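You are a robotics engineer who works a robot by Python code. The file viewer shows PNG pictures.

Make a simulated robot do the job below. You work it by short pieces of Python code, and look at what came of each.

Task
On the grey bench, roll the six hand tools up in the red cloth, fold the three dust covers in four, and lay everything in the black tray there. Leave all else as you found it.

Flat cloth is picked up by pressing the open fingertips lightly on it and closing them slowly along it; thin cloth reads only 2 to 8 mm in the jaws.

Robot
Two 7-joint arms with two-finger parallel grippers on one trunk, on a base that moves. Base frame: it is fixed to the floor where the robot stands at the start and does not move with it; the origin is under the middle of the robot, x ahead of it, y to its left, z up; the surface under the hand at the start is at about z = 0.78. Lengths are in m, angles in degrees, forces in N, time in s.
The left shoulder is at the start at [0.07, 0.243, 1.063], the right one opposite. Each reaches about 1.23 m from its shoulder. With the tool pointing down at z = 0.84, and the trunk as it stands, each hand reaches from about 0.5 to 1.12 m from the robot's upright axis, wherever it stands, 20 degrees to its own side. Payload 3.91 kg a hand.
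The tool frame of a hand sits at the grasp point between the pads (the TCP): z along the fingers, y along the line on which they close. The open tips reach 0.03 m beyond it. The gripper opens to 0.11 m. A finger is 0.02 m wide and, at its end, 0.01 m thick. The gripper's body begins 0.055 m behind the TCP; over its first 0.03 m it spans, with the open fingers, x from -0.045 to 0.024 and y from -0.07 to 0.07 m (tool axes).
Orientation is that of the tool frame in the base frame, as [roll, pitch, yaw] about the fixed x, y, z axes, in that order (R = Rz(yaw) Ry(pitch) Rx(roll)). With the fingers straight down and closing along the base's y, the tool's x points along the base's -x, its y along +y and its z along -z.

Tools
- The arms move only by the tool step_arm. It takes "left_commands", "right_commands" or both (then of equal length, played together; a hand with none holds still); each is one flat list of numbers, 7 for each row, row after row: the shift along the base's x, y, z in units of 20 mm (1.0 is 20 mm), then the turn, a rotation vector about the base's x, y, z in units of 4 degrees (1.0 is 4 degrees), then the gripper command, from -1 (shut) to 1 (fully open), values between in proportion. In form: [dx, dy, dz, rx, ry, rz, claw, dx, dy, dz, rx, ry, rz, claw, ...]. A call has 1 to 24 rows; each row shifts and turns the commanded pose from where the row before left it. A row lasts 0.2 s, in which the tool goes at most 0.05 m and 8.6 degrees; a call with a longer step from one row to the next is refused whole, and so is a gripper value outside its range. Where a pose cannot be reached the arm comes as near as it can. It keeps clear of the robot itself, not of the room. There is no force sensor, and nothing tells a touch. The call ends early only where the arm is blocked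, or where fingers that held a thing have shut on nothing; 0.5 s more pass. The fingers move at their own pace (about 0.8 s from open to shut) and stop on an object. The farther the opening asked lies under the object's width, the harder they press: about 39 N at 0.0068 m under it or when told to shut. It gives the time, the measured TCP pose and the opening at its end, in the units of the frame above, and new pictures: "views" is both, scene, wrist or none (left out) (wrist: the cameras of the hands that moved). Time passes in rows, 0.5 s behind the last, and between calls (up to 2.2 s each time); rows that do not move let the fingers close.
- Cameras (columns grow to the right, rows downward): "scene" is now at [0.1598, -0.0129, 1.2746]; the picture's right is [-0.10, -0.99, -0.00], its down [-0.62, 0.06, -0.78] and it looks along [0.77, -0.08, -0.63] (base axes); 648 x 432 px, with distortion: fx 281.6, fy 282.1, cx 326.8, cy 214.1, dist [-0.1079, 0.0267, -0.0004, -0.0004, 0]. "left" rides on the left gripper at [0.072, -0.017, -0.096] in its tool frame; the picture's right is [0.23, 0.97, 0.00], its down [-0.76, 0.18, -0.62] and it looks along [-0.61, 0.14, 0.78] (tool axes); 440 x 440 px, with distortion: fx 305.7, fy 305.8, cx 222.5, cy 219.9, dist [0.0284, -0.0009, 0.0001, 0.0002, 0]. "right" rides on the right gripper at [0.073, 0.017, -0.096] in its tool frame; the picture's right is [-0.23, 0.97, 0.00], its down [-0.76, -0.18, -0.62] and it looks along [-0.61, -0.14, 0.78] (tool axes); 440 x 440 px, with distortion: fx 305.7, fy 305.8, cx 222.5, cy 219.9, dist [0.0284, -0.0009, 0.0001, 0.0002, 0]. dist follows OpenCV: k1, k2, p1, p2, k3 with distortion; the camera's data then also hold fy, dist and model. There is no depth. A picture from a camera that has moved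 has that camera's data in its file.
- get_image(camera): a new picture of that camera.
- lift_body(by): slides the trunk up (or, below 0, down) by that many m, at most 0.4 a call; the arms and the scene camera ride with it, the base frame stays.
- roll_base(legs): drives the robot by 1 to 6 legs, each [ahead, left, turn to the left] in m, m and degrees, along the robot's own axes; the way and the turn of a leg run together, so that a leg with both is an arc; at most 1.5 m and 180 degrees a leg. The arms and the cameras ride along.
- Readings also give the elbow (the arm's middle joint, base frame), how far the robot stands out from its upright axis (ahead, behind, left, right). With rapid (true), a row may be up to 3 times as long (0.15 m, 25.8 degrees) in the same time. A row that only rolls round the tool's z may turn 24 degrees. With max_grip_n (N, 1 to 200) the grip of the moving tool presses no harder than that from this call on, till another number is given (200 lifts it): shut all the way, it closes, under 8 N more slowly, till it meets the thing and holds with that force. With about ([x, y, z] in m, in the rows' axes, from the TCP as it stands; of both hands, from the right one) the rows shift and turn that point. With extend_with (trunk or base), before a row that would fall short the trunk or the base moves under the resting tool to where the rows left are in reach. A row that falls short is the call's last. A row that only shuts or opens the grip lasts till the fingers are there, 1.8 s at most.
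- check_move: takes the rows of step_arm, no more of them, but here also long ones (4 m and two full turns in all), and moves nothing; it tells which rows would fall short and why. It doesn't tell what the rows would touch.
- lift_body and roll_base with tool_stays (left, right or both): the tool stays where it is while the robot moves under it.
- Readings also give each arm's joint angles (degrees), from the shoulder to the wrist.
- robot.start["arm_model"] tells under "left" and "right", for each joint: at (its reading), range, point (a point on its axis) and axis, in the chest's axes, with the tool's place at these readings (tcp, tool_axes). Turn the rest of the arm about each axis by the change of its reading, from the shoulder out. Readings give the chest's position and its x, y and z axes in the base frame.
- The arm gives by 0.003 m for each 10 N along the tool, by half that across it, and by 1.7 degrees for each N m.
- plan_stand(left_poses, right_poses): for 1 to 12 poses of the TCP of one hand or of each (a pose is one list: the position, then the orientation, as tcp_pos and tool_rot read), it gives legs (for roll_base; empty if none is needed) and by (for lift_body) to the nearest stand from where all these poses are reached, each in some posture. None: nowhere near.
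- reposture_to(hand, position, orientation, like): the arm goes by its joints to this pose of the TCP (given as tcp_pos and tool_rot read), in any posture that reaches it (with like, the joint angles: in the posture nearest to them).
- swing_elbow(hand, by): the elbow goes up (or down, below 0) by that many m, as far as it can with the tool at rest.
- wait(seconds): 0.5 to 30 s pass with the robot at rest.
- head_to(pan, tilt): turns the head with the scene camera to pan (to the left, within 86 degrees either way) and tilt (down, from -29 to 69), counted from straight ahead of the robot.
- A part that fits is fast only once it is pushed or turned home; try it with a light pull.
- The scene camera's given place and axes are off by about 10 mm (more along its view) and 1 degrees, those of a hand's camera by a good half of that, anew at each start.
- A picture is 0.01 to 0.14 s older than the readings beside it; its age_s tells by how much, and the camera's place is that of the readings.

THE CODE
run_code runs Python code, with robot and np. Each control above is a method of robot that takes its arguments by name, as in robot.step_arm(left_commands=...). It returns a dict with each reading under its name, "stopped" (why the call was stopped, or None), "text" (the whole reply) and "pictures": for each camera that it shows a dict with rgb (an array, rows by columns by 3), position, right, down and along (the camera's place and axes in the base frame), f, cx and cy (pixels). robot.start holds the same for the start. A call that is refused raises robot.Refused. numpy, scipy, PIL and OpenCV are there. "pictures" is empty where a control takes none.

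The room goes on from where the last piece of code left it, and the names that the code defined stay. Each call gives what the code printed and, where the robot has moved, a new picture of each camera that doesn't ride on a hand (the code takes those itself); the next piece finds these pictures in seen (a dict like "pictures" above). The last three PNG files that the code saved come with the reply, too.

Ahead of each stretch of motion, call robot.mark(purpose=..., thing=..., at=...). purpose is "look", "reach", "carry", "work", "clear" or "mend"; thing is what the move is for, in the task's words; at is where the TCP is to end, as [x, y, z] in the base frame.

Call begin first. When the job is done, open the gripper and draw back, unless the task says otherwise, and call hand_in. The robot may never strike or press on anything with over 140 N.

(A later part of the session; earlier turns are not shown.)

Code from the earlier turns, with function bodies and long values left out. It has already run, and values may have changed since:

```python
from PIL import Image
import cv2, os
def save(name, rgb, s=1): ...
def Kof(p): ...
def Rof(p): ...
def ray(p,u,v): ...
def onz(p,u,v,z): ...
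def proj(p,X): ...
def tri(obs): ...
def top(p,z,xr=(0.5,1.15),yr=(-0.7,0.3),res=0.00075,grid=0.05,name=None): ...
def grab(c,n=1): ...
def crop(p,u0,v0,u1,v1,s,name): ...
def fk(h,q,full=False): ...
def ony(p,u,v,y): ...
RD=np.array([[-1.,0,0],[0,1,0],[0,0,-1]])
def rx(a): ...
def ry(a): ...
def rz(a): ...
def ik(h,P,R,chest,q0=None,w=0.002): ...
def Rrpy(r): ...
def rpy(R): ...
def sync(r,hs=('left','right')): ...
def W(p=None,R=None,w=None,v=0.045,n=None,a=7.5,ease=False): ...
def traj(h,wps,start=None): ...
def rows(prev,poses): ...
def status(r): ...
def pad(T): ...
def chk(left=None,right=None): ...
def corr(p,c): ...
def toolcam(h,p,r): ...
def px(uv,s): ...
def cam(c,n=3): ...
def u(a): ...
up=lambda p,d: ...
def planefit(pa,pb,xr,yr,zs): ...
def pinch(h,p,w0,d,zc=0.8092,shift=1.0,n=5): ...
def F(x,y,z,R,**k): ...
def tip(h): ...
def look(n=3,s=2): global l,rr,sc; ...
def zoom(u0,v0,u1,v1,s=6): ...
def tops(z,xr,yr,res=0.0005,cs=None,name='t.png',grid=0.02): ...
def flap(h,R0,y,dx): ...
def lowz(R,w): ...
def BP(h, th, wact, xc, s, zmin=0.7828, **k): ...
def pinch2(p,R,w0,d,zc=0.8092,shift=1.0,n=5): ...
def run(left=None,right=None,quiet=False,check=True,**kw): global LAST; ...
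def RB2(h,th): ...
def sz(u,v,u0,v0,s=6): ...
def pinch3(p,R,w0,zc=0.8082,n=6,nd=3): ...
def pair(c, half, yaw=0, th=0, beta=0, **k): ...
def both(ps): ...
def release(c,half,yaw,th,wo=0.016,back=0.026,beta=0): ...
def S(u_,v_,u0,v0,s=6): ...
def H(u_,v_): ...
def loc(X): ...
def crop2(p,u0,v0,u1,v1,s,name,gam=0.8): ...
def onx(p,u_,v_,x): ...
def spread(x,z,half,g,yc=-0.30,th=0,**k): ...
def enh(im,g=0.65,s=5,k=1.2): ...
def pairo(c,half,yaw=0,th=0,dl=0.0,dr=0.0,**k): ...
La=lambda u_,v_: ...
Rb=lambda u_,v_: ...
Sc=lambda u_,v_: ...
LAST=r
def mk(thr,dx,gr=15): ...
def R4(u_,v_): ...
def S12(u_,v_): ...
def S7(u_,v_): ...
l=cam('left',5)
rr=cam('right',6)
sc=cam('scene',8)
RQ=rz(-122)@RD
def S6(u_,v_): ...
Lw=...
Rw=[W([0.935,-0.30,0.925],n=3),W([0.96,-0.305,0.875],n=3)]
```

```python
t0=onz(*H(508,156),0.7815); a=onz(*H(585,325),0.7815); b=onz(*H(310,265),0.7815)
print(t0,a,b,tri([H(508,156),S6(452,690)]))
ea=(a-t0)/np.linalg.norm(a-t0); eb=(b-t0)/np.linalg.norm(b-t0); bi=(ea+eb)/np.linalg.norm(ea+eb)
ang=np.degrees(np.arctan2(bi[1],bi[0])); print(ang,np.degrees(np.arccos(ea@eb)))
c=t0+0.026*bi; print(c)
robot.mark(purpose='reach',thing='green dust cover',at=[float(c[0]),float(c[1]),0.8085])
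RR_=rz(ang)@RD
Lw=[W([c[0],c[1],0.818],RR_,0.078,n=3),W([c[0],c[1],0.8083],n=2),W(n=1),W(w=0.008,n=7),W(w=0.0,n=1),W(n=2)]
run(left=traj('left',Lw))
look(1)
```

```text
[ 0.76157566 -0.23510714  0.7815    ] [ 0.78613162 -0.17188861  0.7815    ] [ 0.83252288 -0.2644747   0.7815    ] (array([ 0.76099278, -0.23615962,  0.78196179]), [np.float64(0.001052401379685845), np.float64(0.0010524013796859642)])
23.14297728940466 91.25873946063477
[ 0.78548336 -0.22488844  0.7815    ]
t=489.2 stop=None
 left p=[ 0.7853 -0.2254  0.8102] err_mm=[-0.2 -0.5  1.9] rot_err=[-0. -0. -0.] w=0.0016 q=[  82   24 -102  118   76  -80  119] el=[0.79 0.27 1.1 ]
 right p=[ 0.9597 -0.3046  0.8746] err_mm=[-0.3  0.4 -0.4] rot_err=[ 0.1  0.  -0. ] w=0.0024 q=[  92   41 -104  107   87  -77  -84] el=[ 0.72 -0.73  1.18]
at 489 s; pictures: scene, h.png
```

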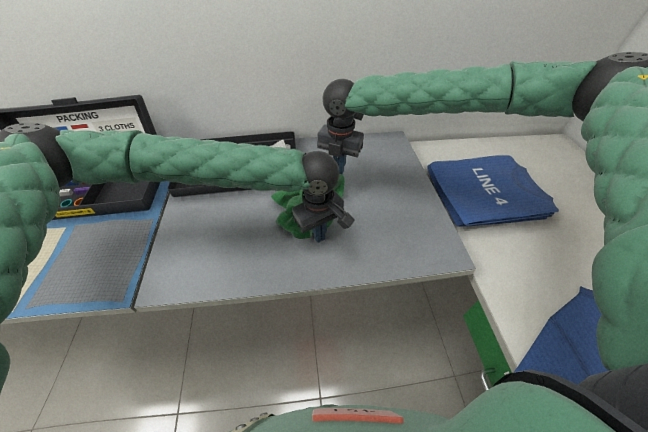

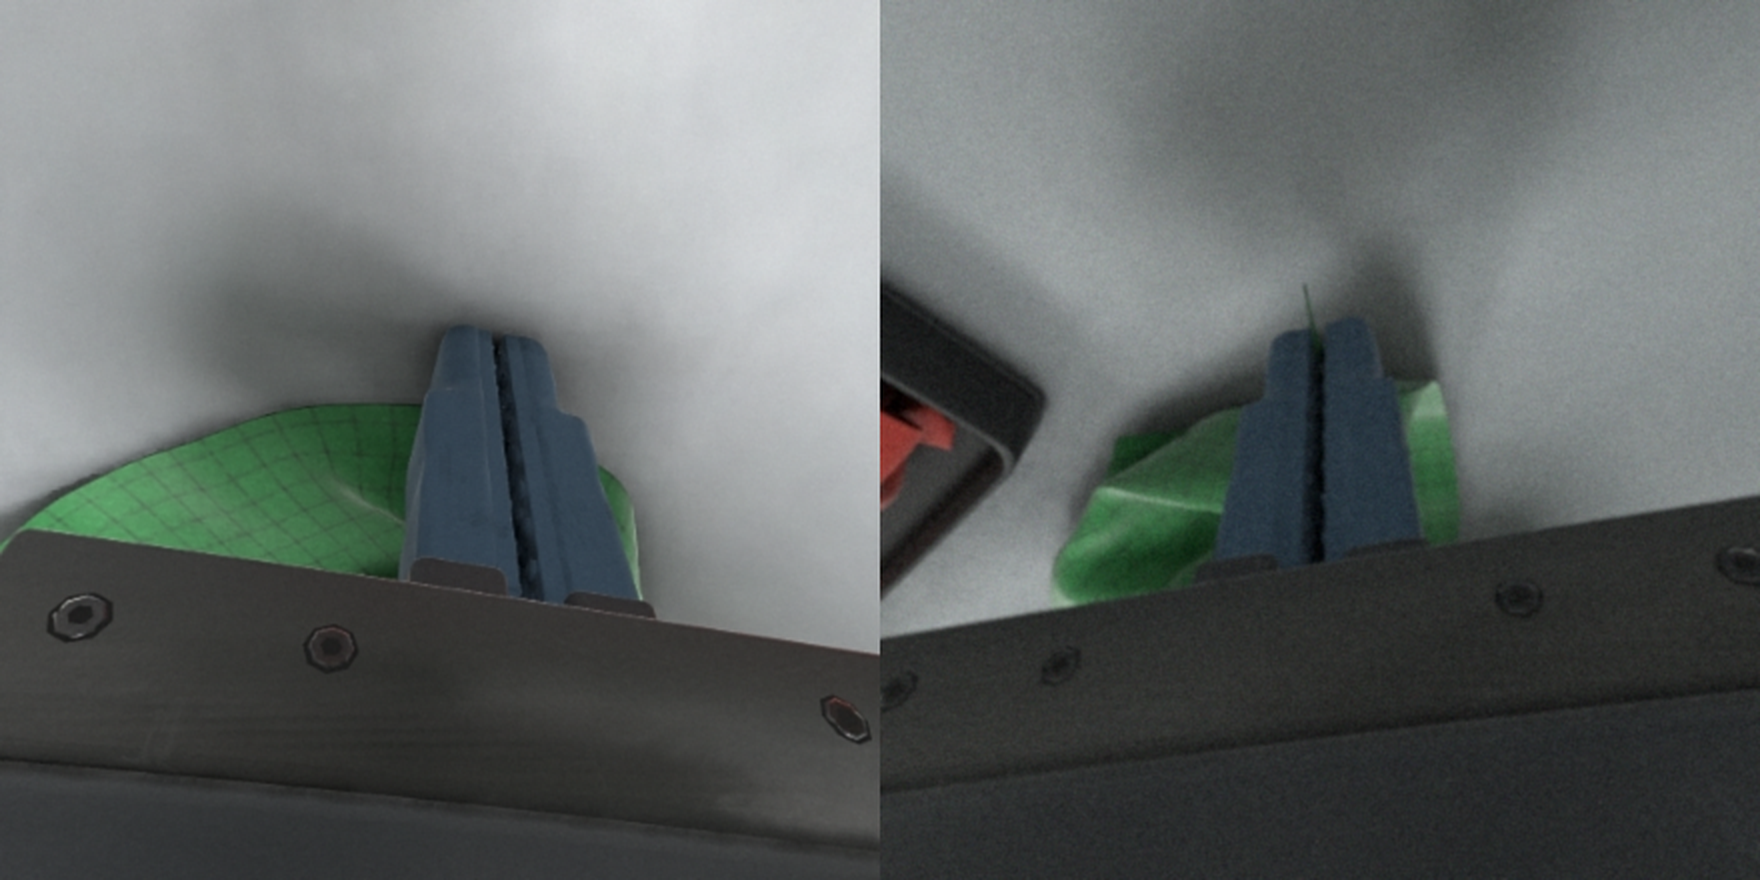

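```python
robot.mark(purpose='carry',thing='green dust cover',at=[0.76,-0.25,1.10])
yc=-0.25
Lw=[F(0.788,-0.222,0.82,rz(5)@RD,n=3),F(0.79,-0.19,0.92,rz(-35)@RD,n=5),F(0.78,-0.16,1.02,ry(5)@rz(-72)@RD,n=5),F(0.76,yc+0.105,1.08,ry(10)@rz(-90)@RD,n=3)]
Rw=[F(0.945,-0.31,0.87,rz(140)@RD,n=3),F(0.89,-0.33,0.94,rz(120)@RD,n=5),F(0.81,-0.35,1.025,ry(5)@rz(100)@RD,n=5),F(0.76,yc-0.105,1.08,ry(10)@rz(90)@RD,n=3)]
run(left=traj('left',Lw),right=traj('right',Rw))
look(2)
u0,v0=proj(sc,np.array([0.76,yc,0.97]))[0]
crop2(sc,int(u0)-90,int(v0)-80,int(u0)+90,int(v0)+80,6,'c.png',0.7)
pth=[spread(0.66,1.08,0.108,0,yc,25,n=3),spread(0.60,1.05,0.108,0,yc,35,n=3),spread(0.60,0.92,0.108,0,yc,35,n=4),spread(0.68,0.85,0.108,0,yc,35,n=3),spread(0.95,0.82,0.108,0,yc,25,n=8)]
chk(**both(pth));
```

```text
t=493.6 stop=None
 left p=[ 0.7649 -0.1454  1.1099] err_mm=[-0.3 -0.4  0.4] rot_err=[ 0.1 -0.  -0.1] w=0.0016 q=[100  34 -85 123 112 -94   0] el=[0.74 0.35 1.26]
 right p=[ 0.765  -0.3553  1.1093] err_mm=[-0.2 -0.3 -0.2] rot_err=[ 0.  -0.2  0.2] w=0.0024 q=[109  55 -96 129 114 -94 -16] el=[ 0.61 -0.82  1.29]
every row is in reach
at 496 s; pictures: scene, h.png, c.png
```

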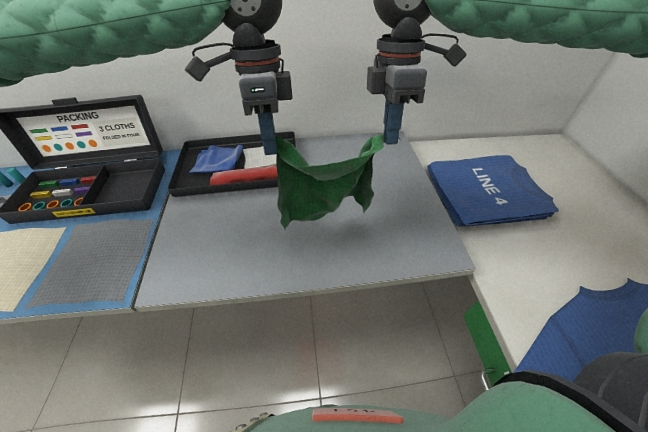

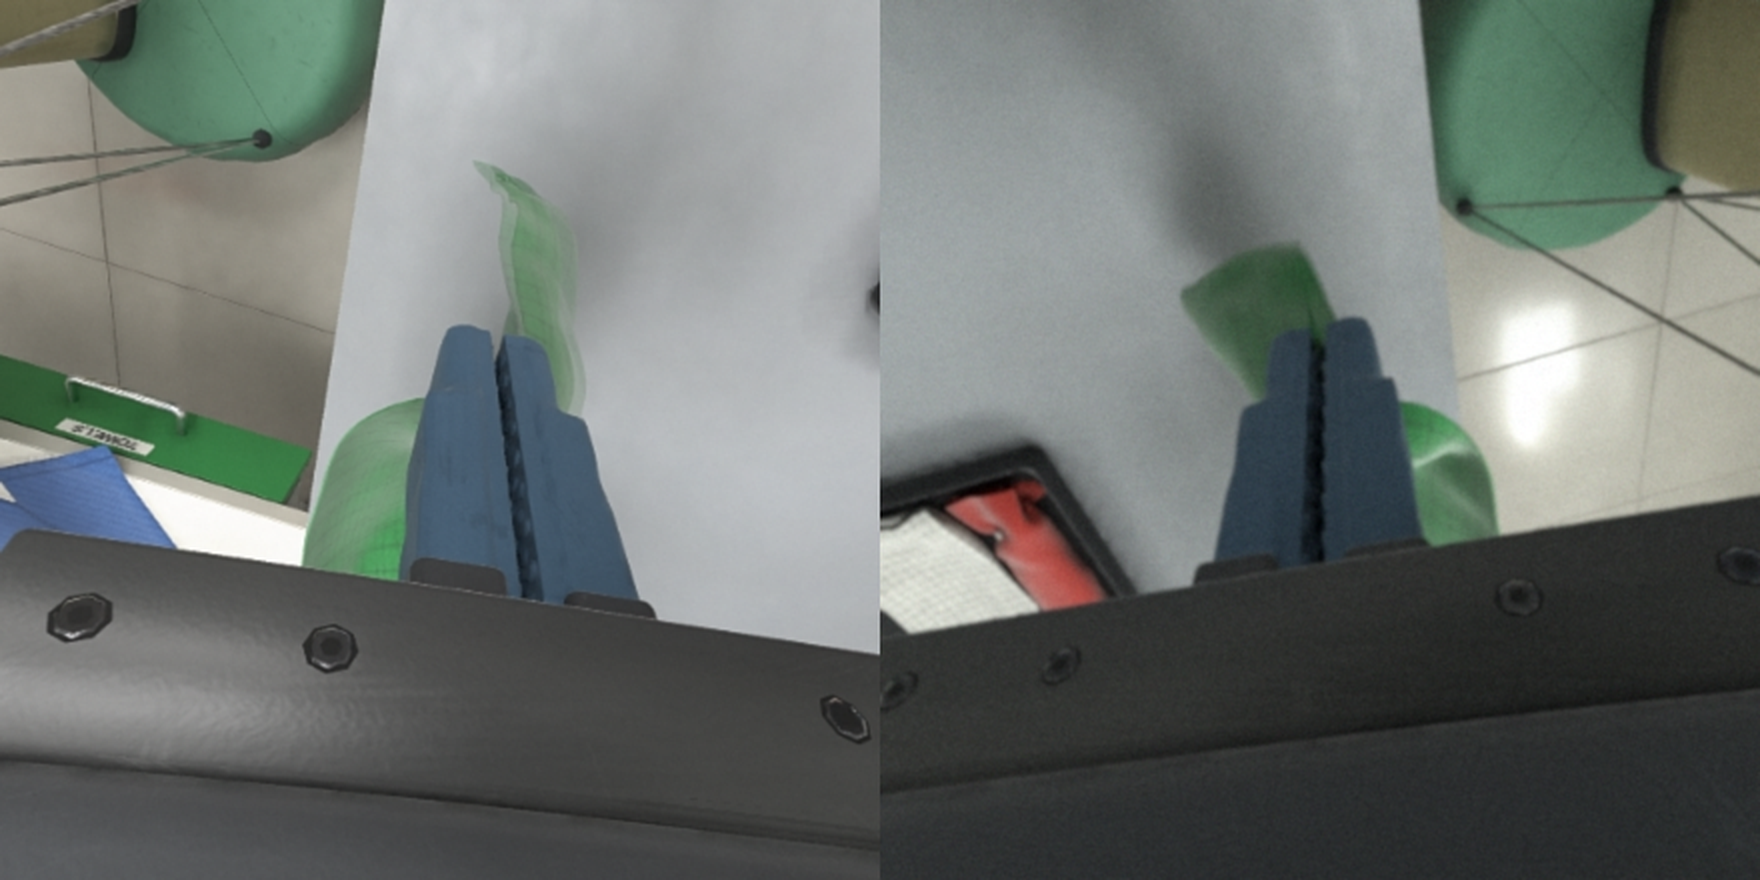

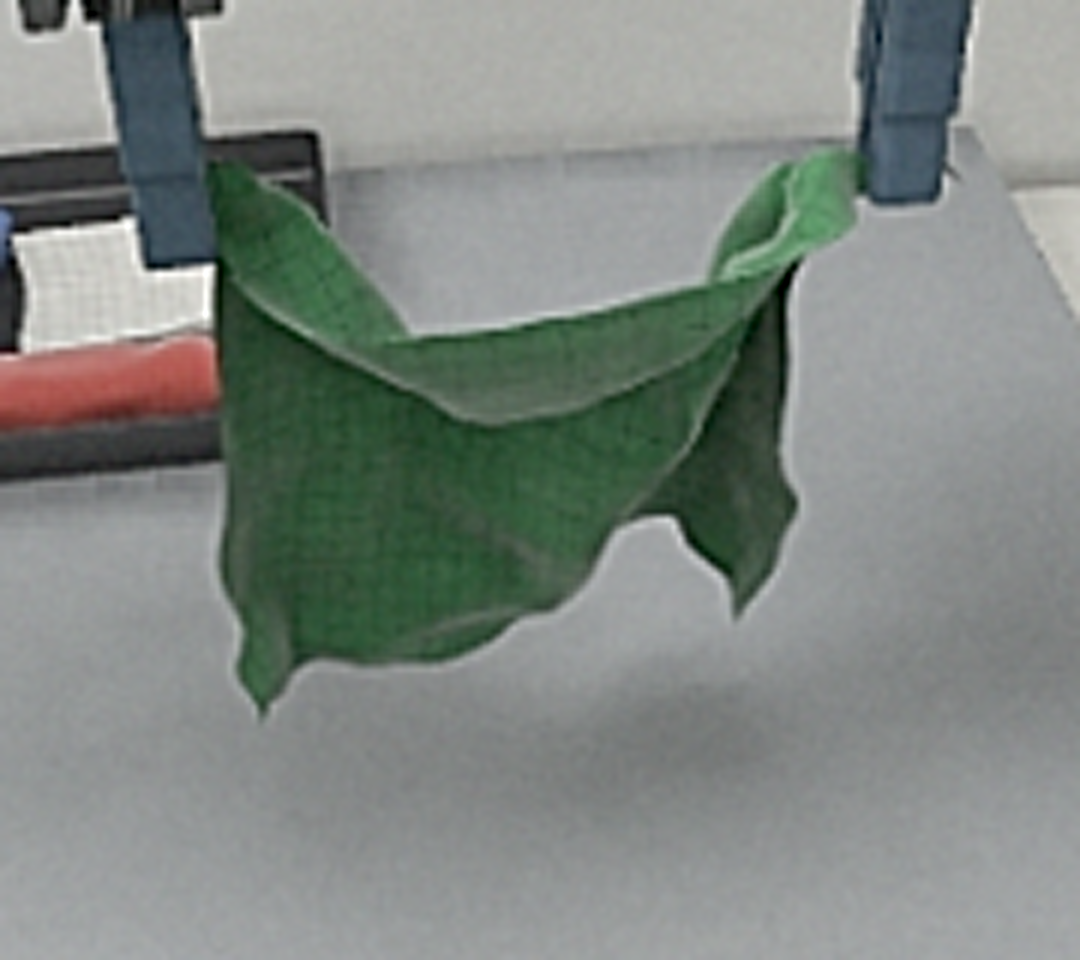

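```python
robot.mark(purpose='work',thing='green dust cover',at=[0.62,-0.25,0.96])
hs=0.118
pth=[spread(0.68,1.085,0.112,0,yc,22,n=4),spread(0.615,1.07,0.116,0,yc,30,n=4),spread(0.60,1.02,hs,0,yc,33,n=3),spread(0.60,0.94,hs,0,yc,33,n=4)]
run(**both(pth))
look(2)
u0,v0=proj(sc,np.array([0.60,yc,0.85]))[0]
crop2(sc,int(u0)-100,int(v0)-90,int(u0)+100,int(v0)+70,5,'c.png',0.7)
```

```text
t=500.1 stop=None
 left p=[ 0.6162 -0.1319  0.9658] err_mm=[-0.1  0.1  0.6] rot_err=[-0.1 -0.1  0.1] w=0.0016 q=[ 86  36 -93 134 116 -84   6] el=[0.74 0.37 1.15]
 right p=[ 0.6165 -0.3682  0.9652] err_mm=[ 0.2 -0.2  0. ] rot_err=[ 0.1 -0.2 -0.1] w=0.0024 q=[  97   59 -105  140  117  -88  -12] el=[ 0.6  -0.85  1.21]
at 500 s; pictures: scene, h.png, c.png
```

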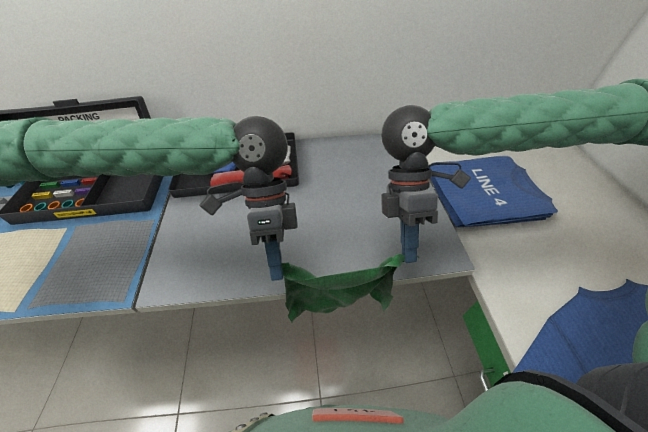

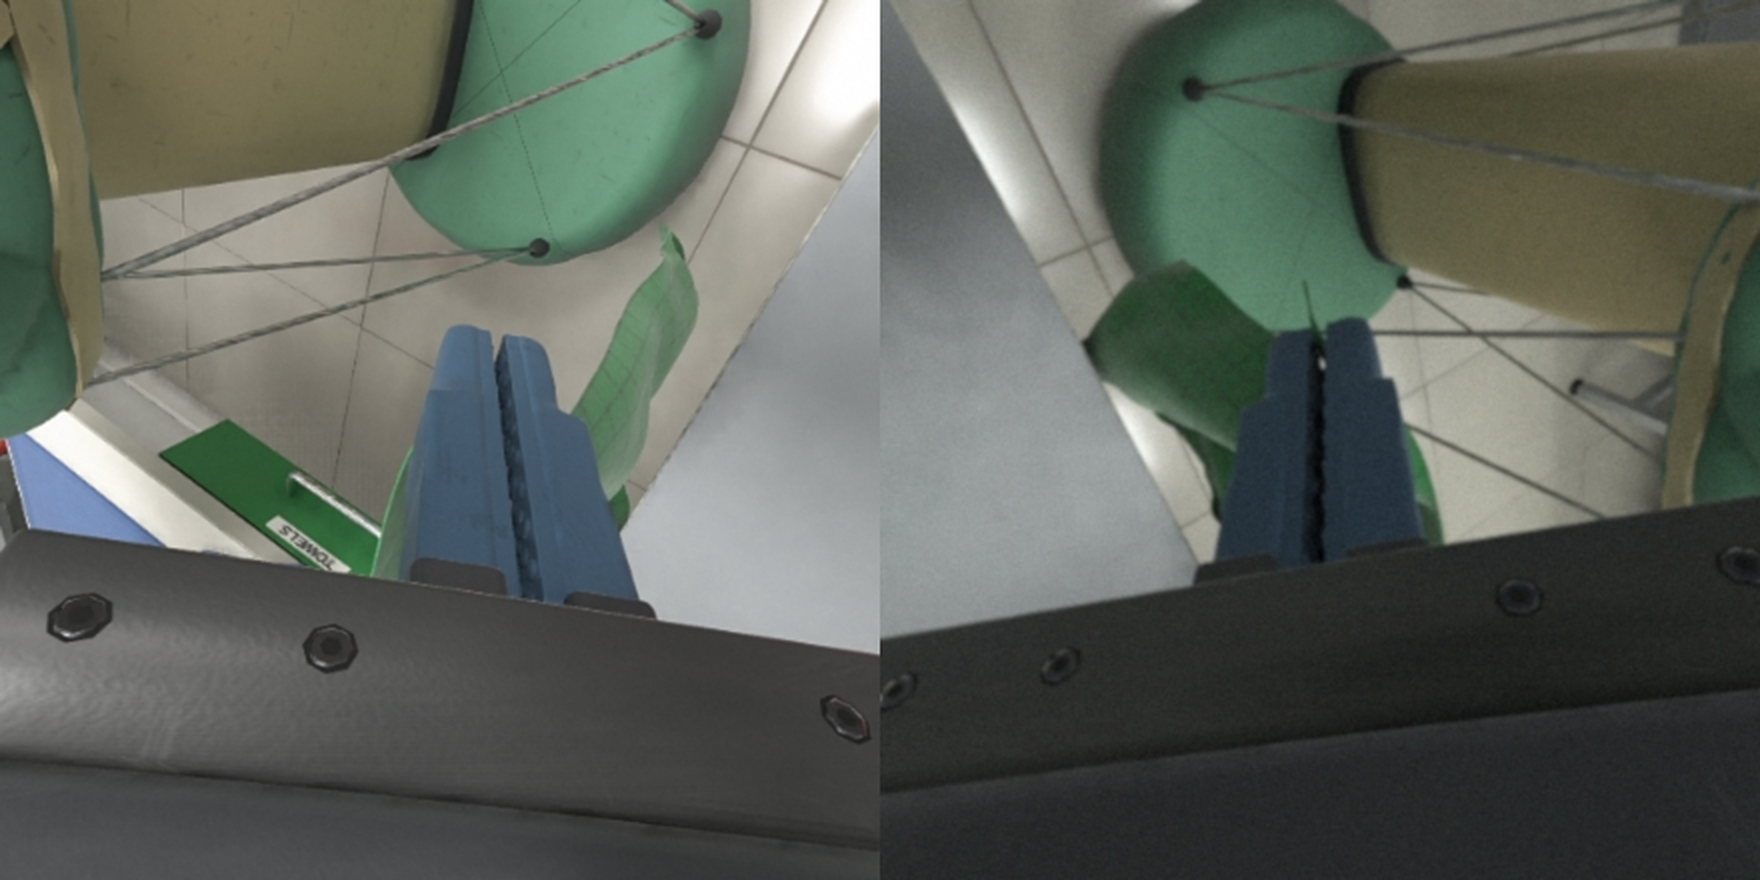

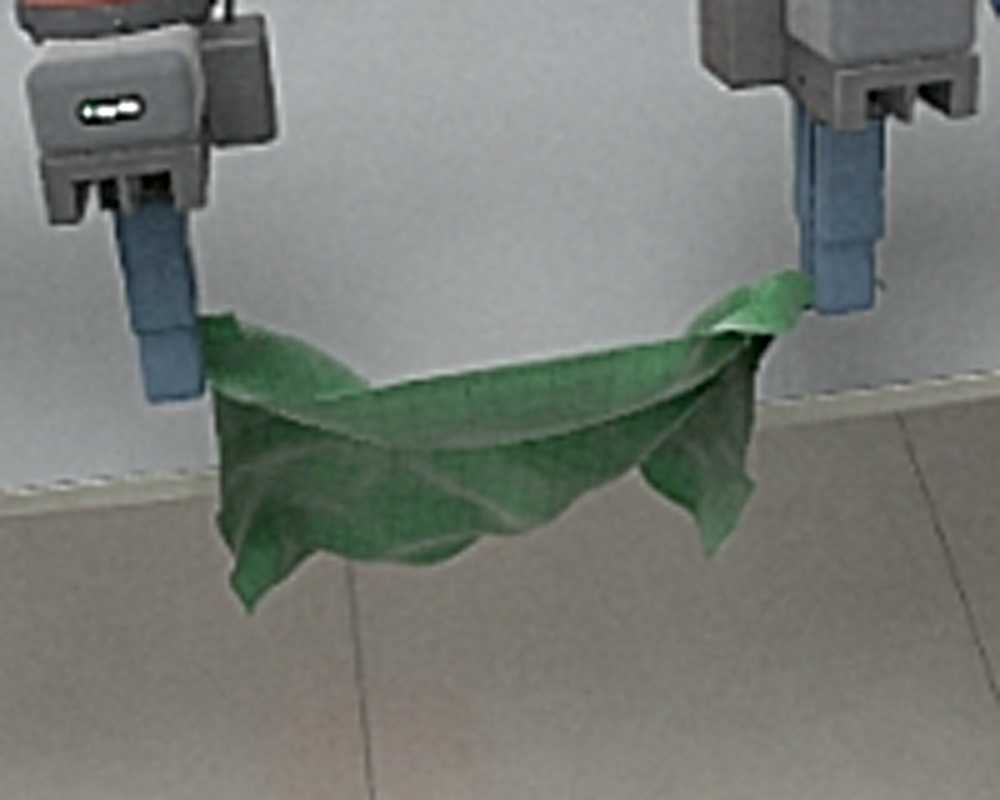

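```python
robot.mark(purpose='work',thing='green dust cover',at=[0.95,-0.25,0.85])
hs=0.1205
pth=[spread(0.605,0.885,hs,0,yc,33,n=3),spread(0.65,0.845,hs,0,yc,33,n=3),spread(0.74,0.825,hs,0,yc,30,n=5),spread(0.85,0.82,hs,0,yc,25,n=6),spread(0.935,0.82,hs,0,yc,20,n=5)]
run(**both(pth))
look(2)
u0,v0=proj(sc,np.array([0.81,yc,0.79]))[0]
crop2(sc,int(u0)-90,int(v0)-70,int(u0)+90,int(v0)+70,6,'c.png',0.7)
Image.fromarray(top(sc,0.782,(0.64,1.0),(-0.44,-0.06),res=0.0004,grid=0.02)).save('t.png')
```

```text
t=505.1 stop=None
 left p=[ 0.9446 -0.1297  0.8488] err_mm=[-0.7 -0.2  0.6] rot_err=[ 0.1 -0.1 -0. ] w=0.0016 q=[ 83  29 -96  95 101 -89 -25] el=[0.77 0.31 1.12]
 right p=[ 0.945  -0.3703  0.8479] err_mm=[-0.3  0.2 -0.3] rot_err=[ 0.1 -0.1 -0. ] w=0.0024 q=[  90   44 -106  100  104  -86  -36] el=[ 0.7  -0.75  1.17]
at 505 s; pictures: scene, h.png, c.png, t.png
```

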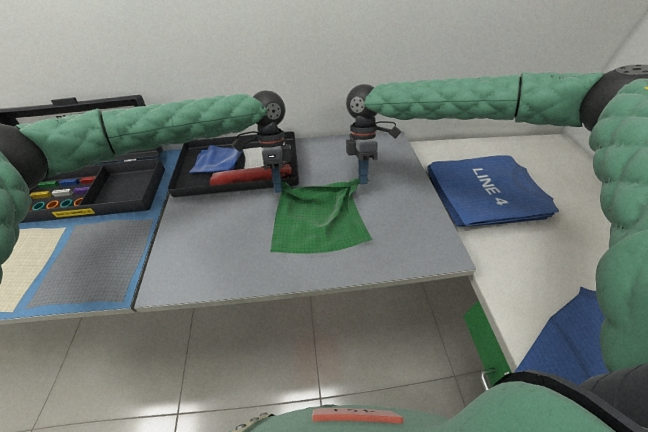

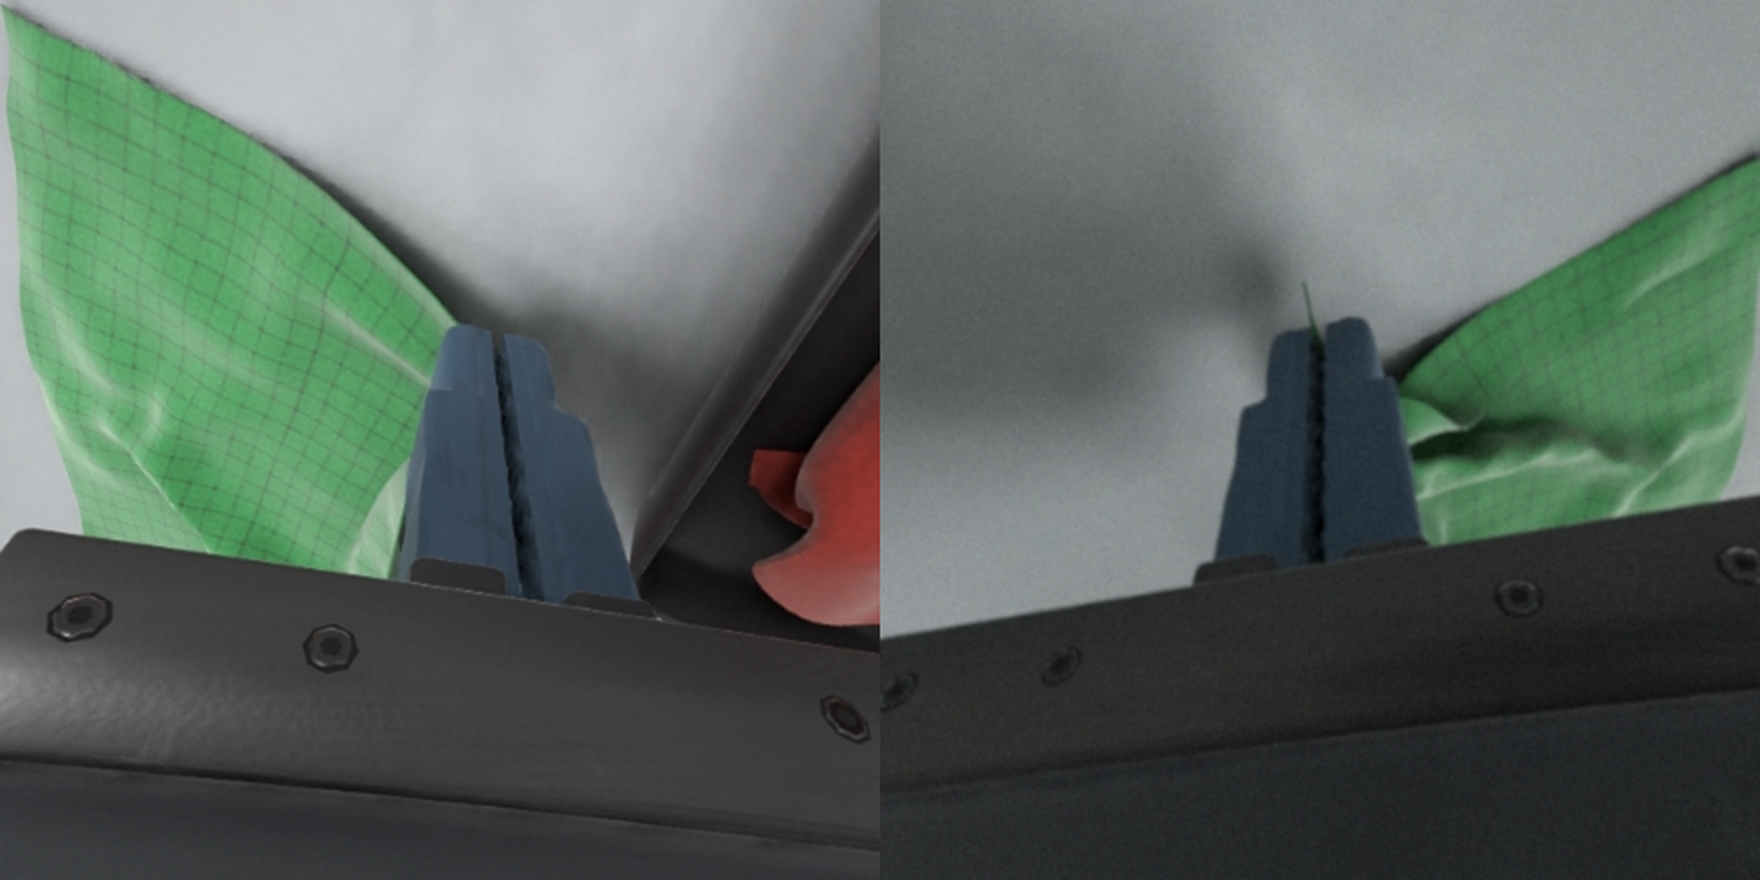

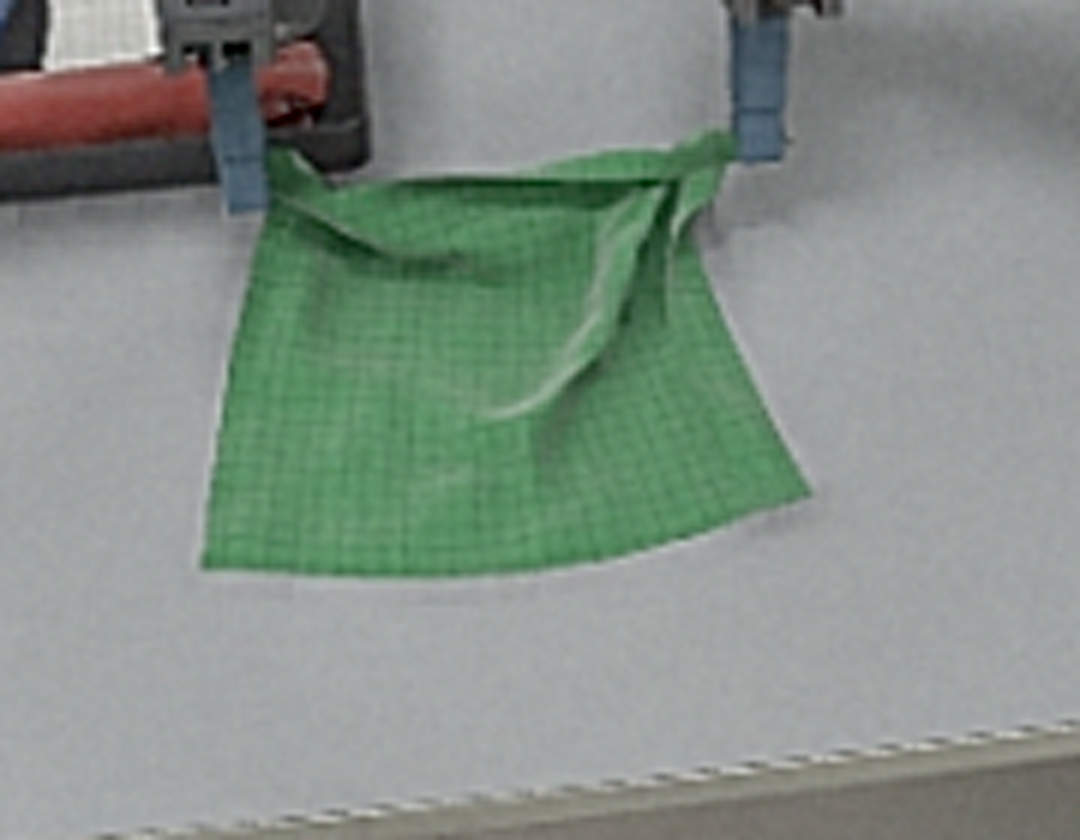

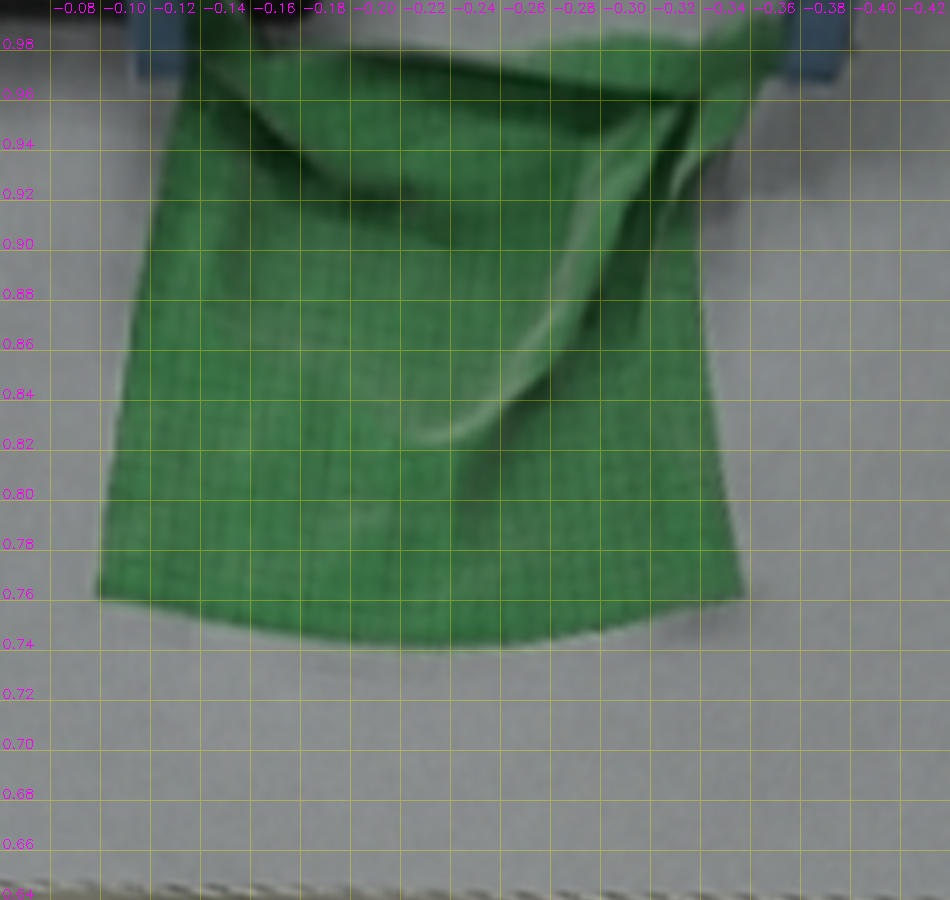

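```python
robot.mark(purpose='reach',thing='green dust cover',at=[0.775,-0.34,0.89])
Rl=ry(15)@rz(-115)@RD
Lw=[F(0.943,-0.124,0.789,Rl,n=4),W(w=0.024,n=3),W(n=1),F(0.955,-0.113,0.825,ry(10)@rz(-108)@RD,n=3,w=0.03),F(0.90,-0.14,0.885,rz(-60)@RD,w=0.05,n=6),F(0.81,-0.25,0.89,rz(5)@RD,w=0.075,n=8),F(0.778,-0.335,0.865,rz(54)@RD,w=0.078,n=6)]
Rw=[F(0.943,-0.372,0.795,ry(12)@rz(120)@RD,n=4),W(n=4),F(0.946,-0.376,0.80,ry(5)@rz(135)@RD,n=3)]
run(left=traj('left',Lw),right=traj('right',Rw))
look(2)
crop2(sc,245,155,400,275,7,'c.png',0.7)
Image.fromarray(top(sc,0.782,(0.70,1.0),(-0.44,-0.06),res=0.0004,grid=0.02)).save('t.png')
```

```text
t=513.1 stop=None
 left p=[ 0.7777 -0.3355  0.8952] err_mm=[-0.3 -0.5  0.2] rot_err=[ 0.2 -0.1  0. ] w=0.0783 q=[ 84  13 -94 112  82 -88 154] el=[0.82 0.16 1.12]
 right p=[ 0.9483 -0.3763  0.83  ] err_mm=[-0.3 -0.3  0.1] rot_err=[ 0.   0.2 -0.3] w=0.0024 q=[  90   46 -106  106   89  -77  -76] el=[ 0.68 -0.77  1.17]
at 513 s; pictures: scene, h.png, c.png, t.png
```

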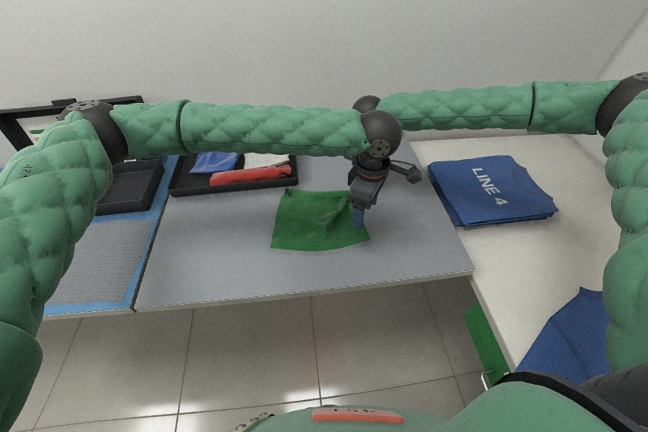

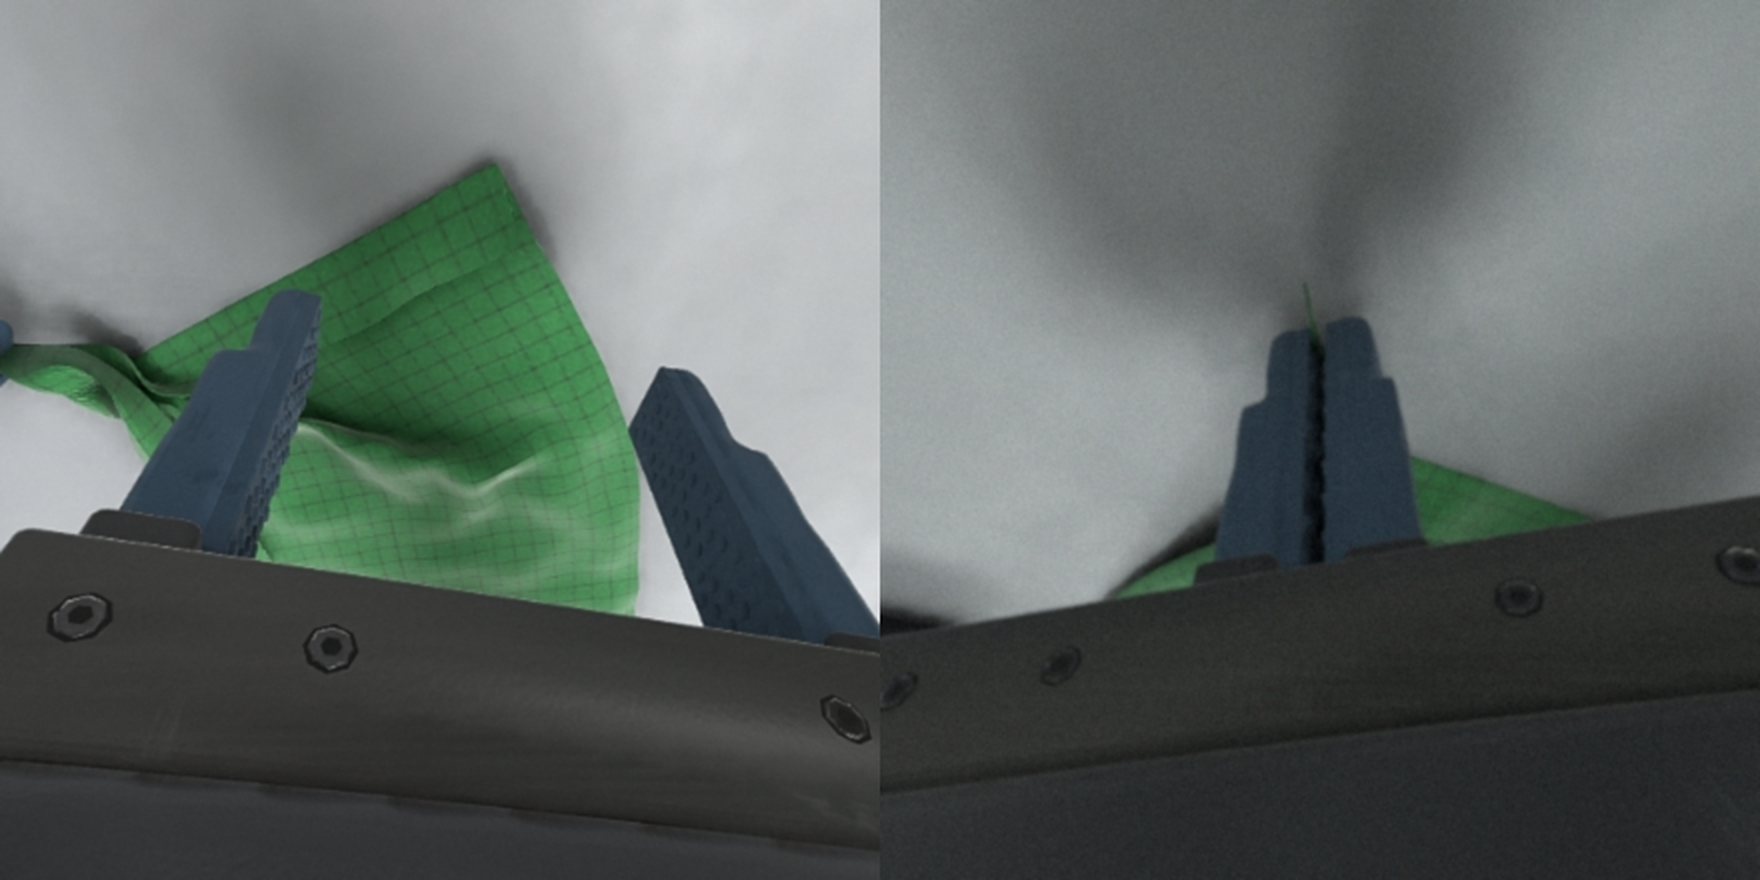

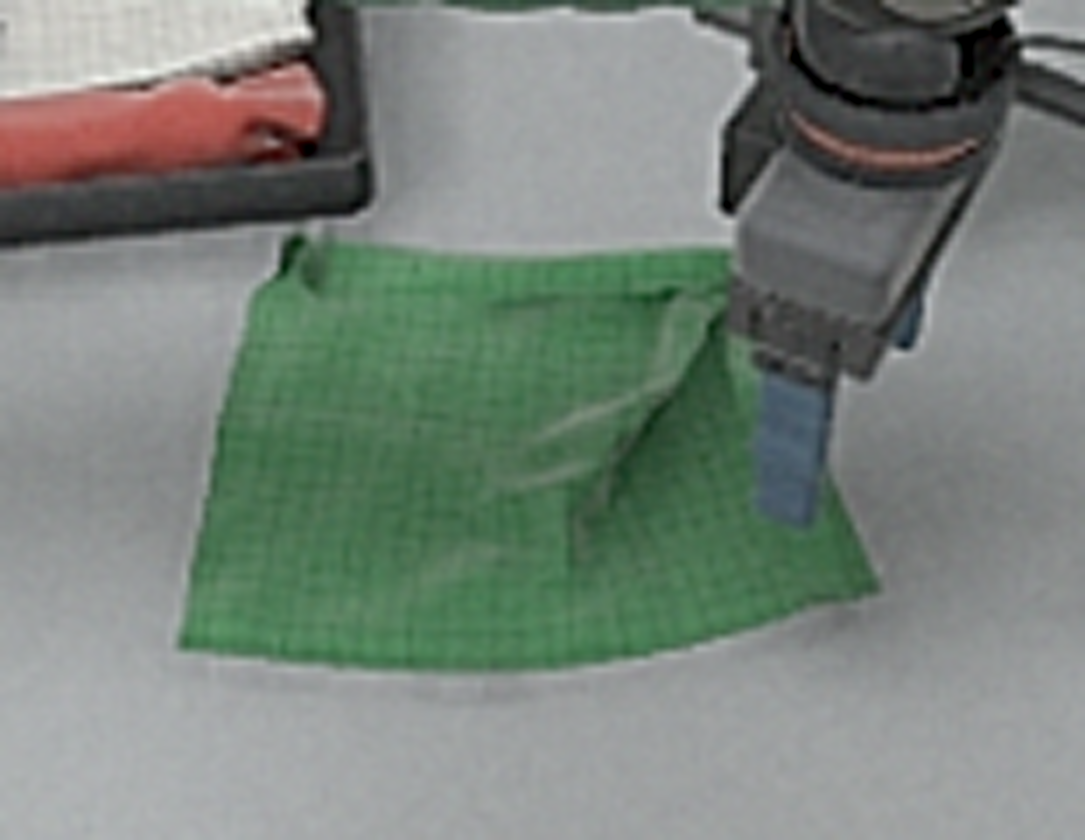

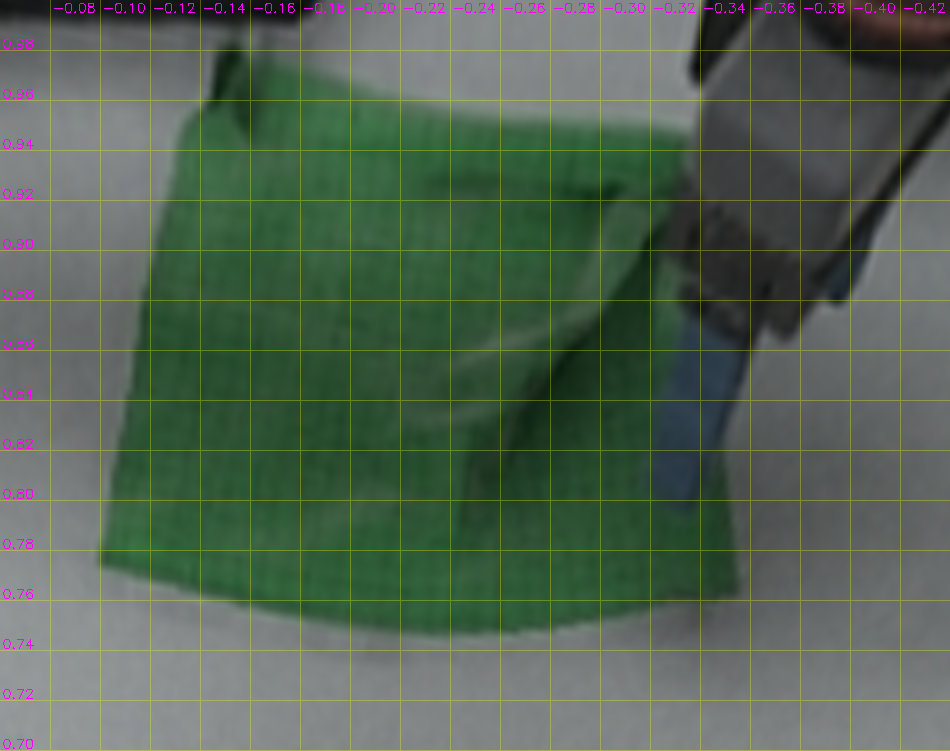

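```python
robot.mark(purpose='clear',thing='green dust cover',at=[0.95,-0.34,0.90])
Rw=[F(0.955,-0.382,0.792,rz(135)@RD,n=2),W(w=0.03,n=3),W(n=1),F(0.968,-0.392,0.825,rz(135)@RD,w=0.045,n=3),F(0.955,-0.36,0.875,rz(140)@RD,w=0.075,n=3)]
run(right=traj('right',Rw))
look(3)
crop2(sc,245,155,400,275,7,'c.png',0.7)
ims=[top(c,0.782,(0.72,1.0),(-0.42,-0.08),res=0.0005,grid=0) for c in (l,rr,sc)]
im=np.hstack(ims).astype(np.float32)
bl=cv2.GaussianBlur(im,(0,0),5); im=np.clip(im+1.5*(im-bl),0,255).astype(np.uint8)
Image.fromarray(im).save('t.png')
```

```text
t=521.1 stop=None
 left p=[ 0.7778 -0.3353  0.8953] err_mm=[-0.2 -0.3  0.3] rot_err=[ 0.2 -0.1 -0.3] w=0.0783 q=[ 84  13 -94 112  82 -88 154] el=[0.82 0.16 1.12]
 right p=[ 0.9539 -0.3603  0.9054] err_mm=[-1.1 -0.3  0.4] rot_err=[-0.1 -0.  -0. ] w=0.0753 q=[  94   47 -104  109   89  -79  -78] el=[ 0.68 -0.77  1.2 ]
at 521 s; pictures: scene, h.png, c.png
```

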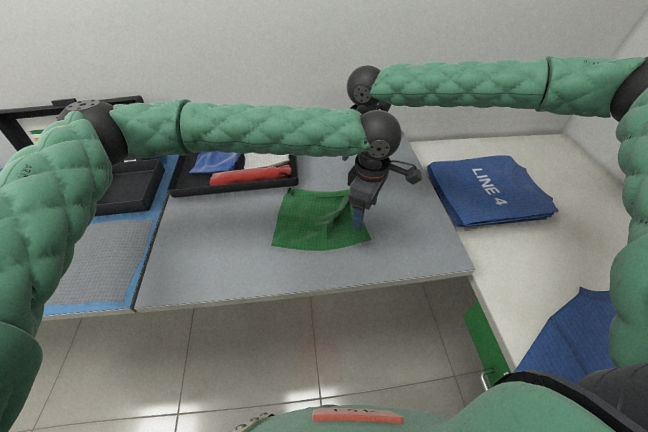

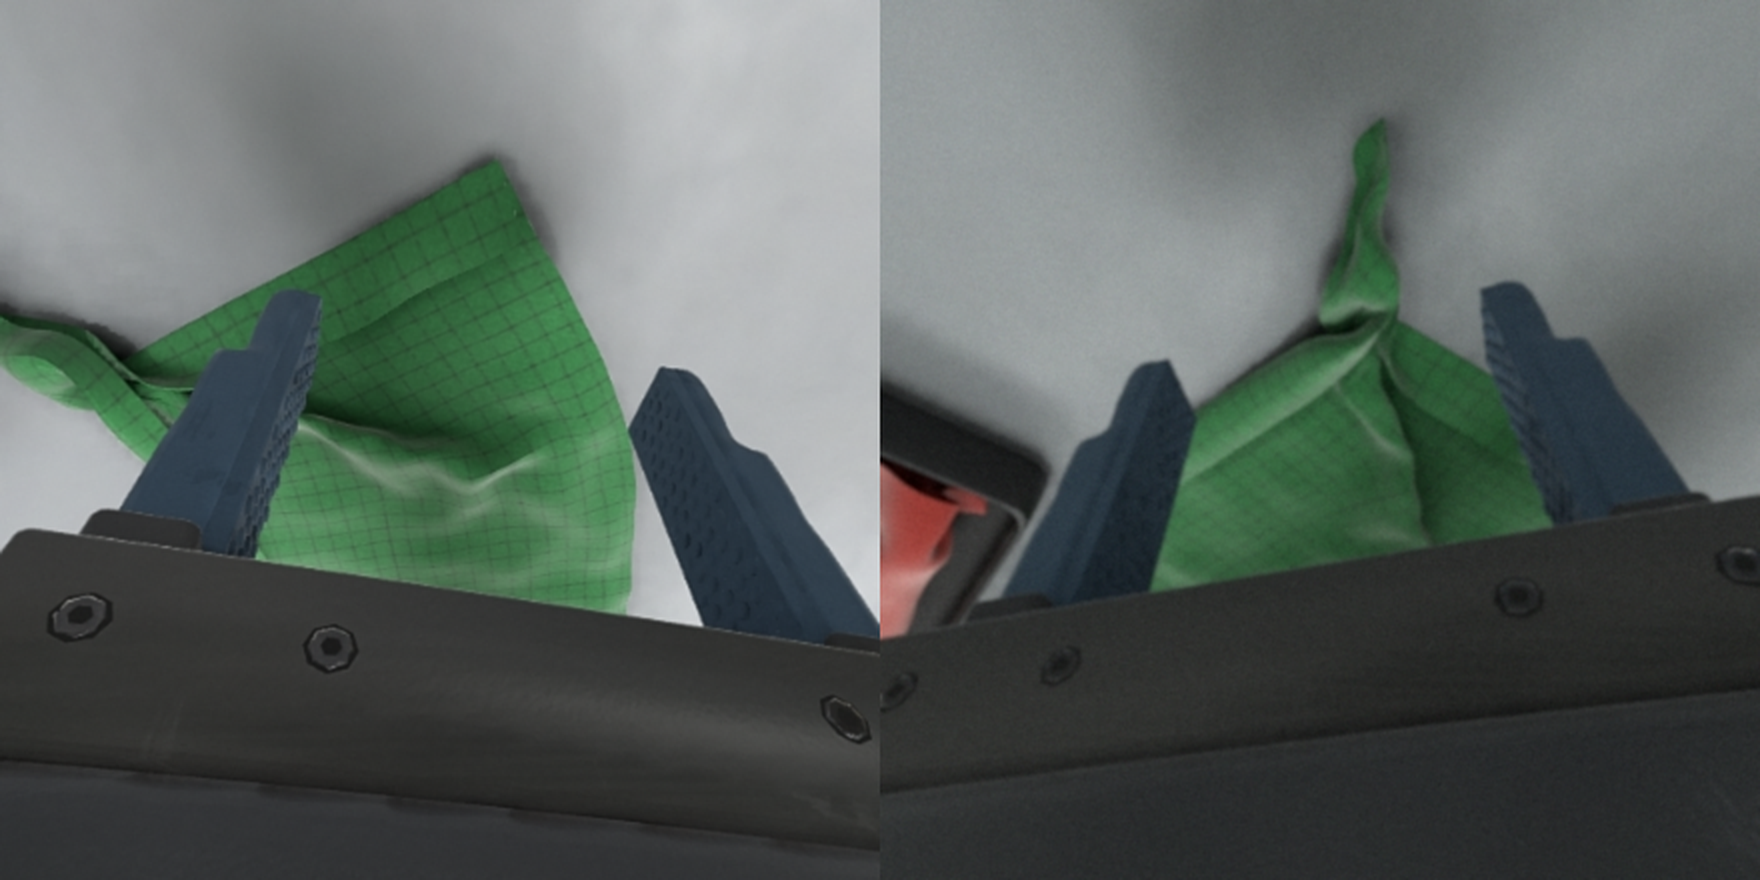

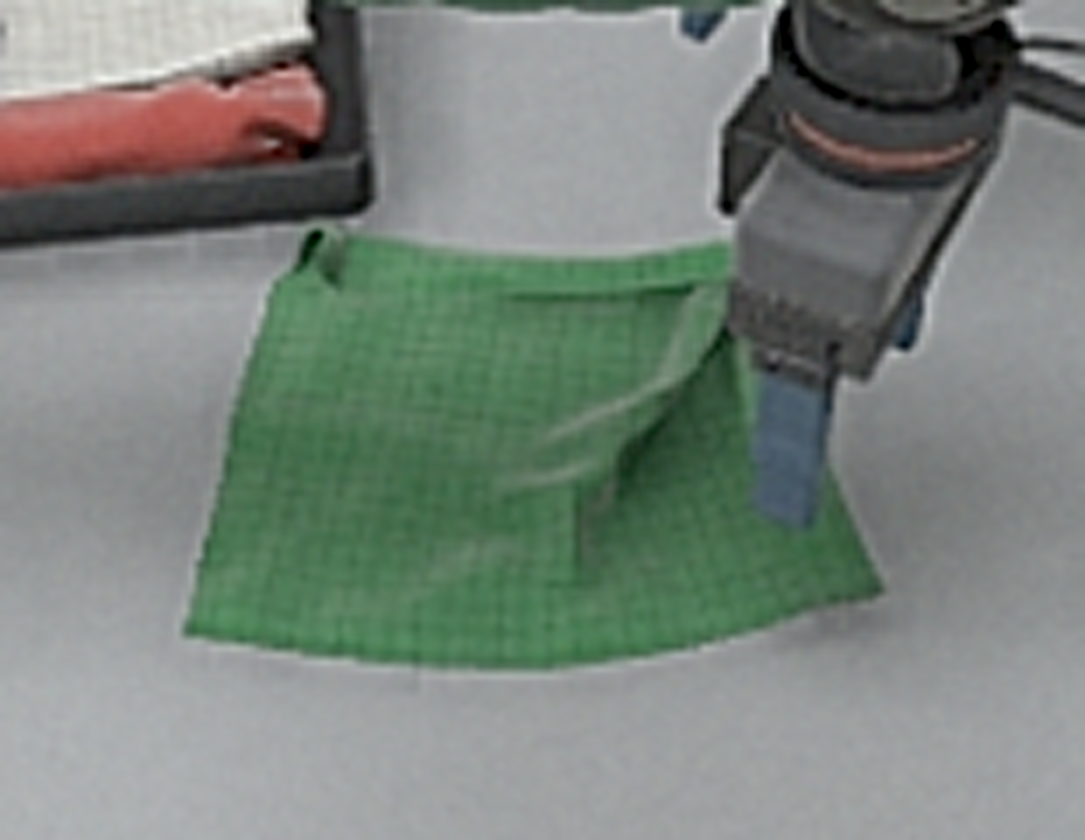

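```python
rr=cam('right',10); l=cam('left',5)
crop2(rr,180,50,300,230,7,'a.png',0.7)
crop2(l,0,140,120,250,9,'b.png',0.8)
for uv in [(1383,118),(1372,180),(1360,300),(1380,340),(1400,322),(1300,350),(1200,410),(1180,482)]:
    print(uv,np.round(onz(*H(*uv),0.785),3))
```

```text
(1383, 118) [ 0.962 -0.401  0.785]
(1372, 180) [ 0.953 -0.384  0.785]
(1360, 300) [ 0.928 -0.346  0.785]
(1380, 340) [ 0.91  -0.337  0.785]
(1400, 322) [ 0.909 -0.348  0.785]
(1300, 350) [ 0.934 -0.314  0.785]
(1200, 410) [ 0.953 -0.262  0.785]
(1180, 482) [ 0.939 -0.218  0.785]
at 521 s; pictures: a.png, b.png
```

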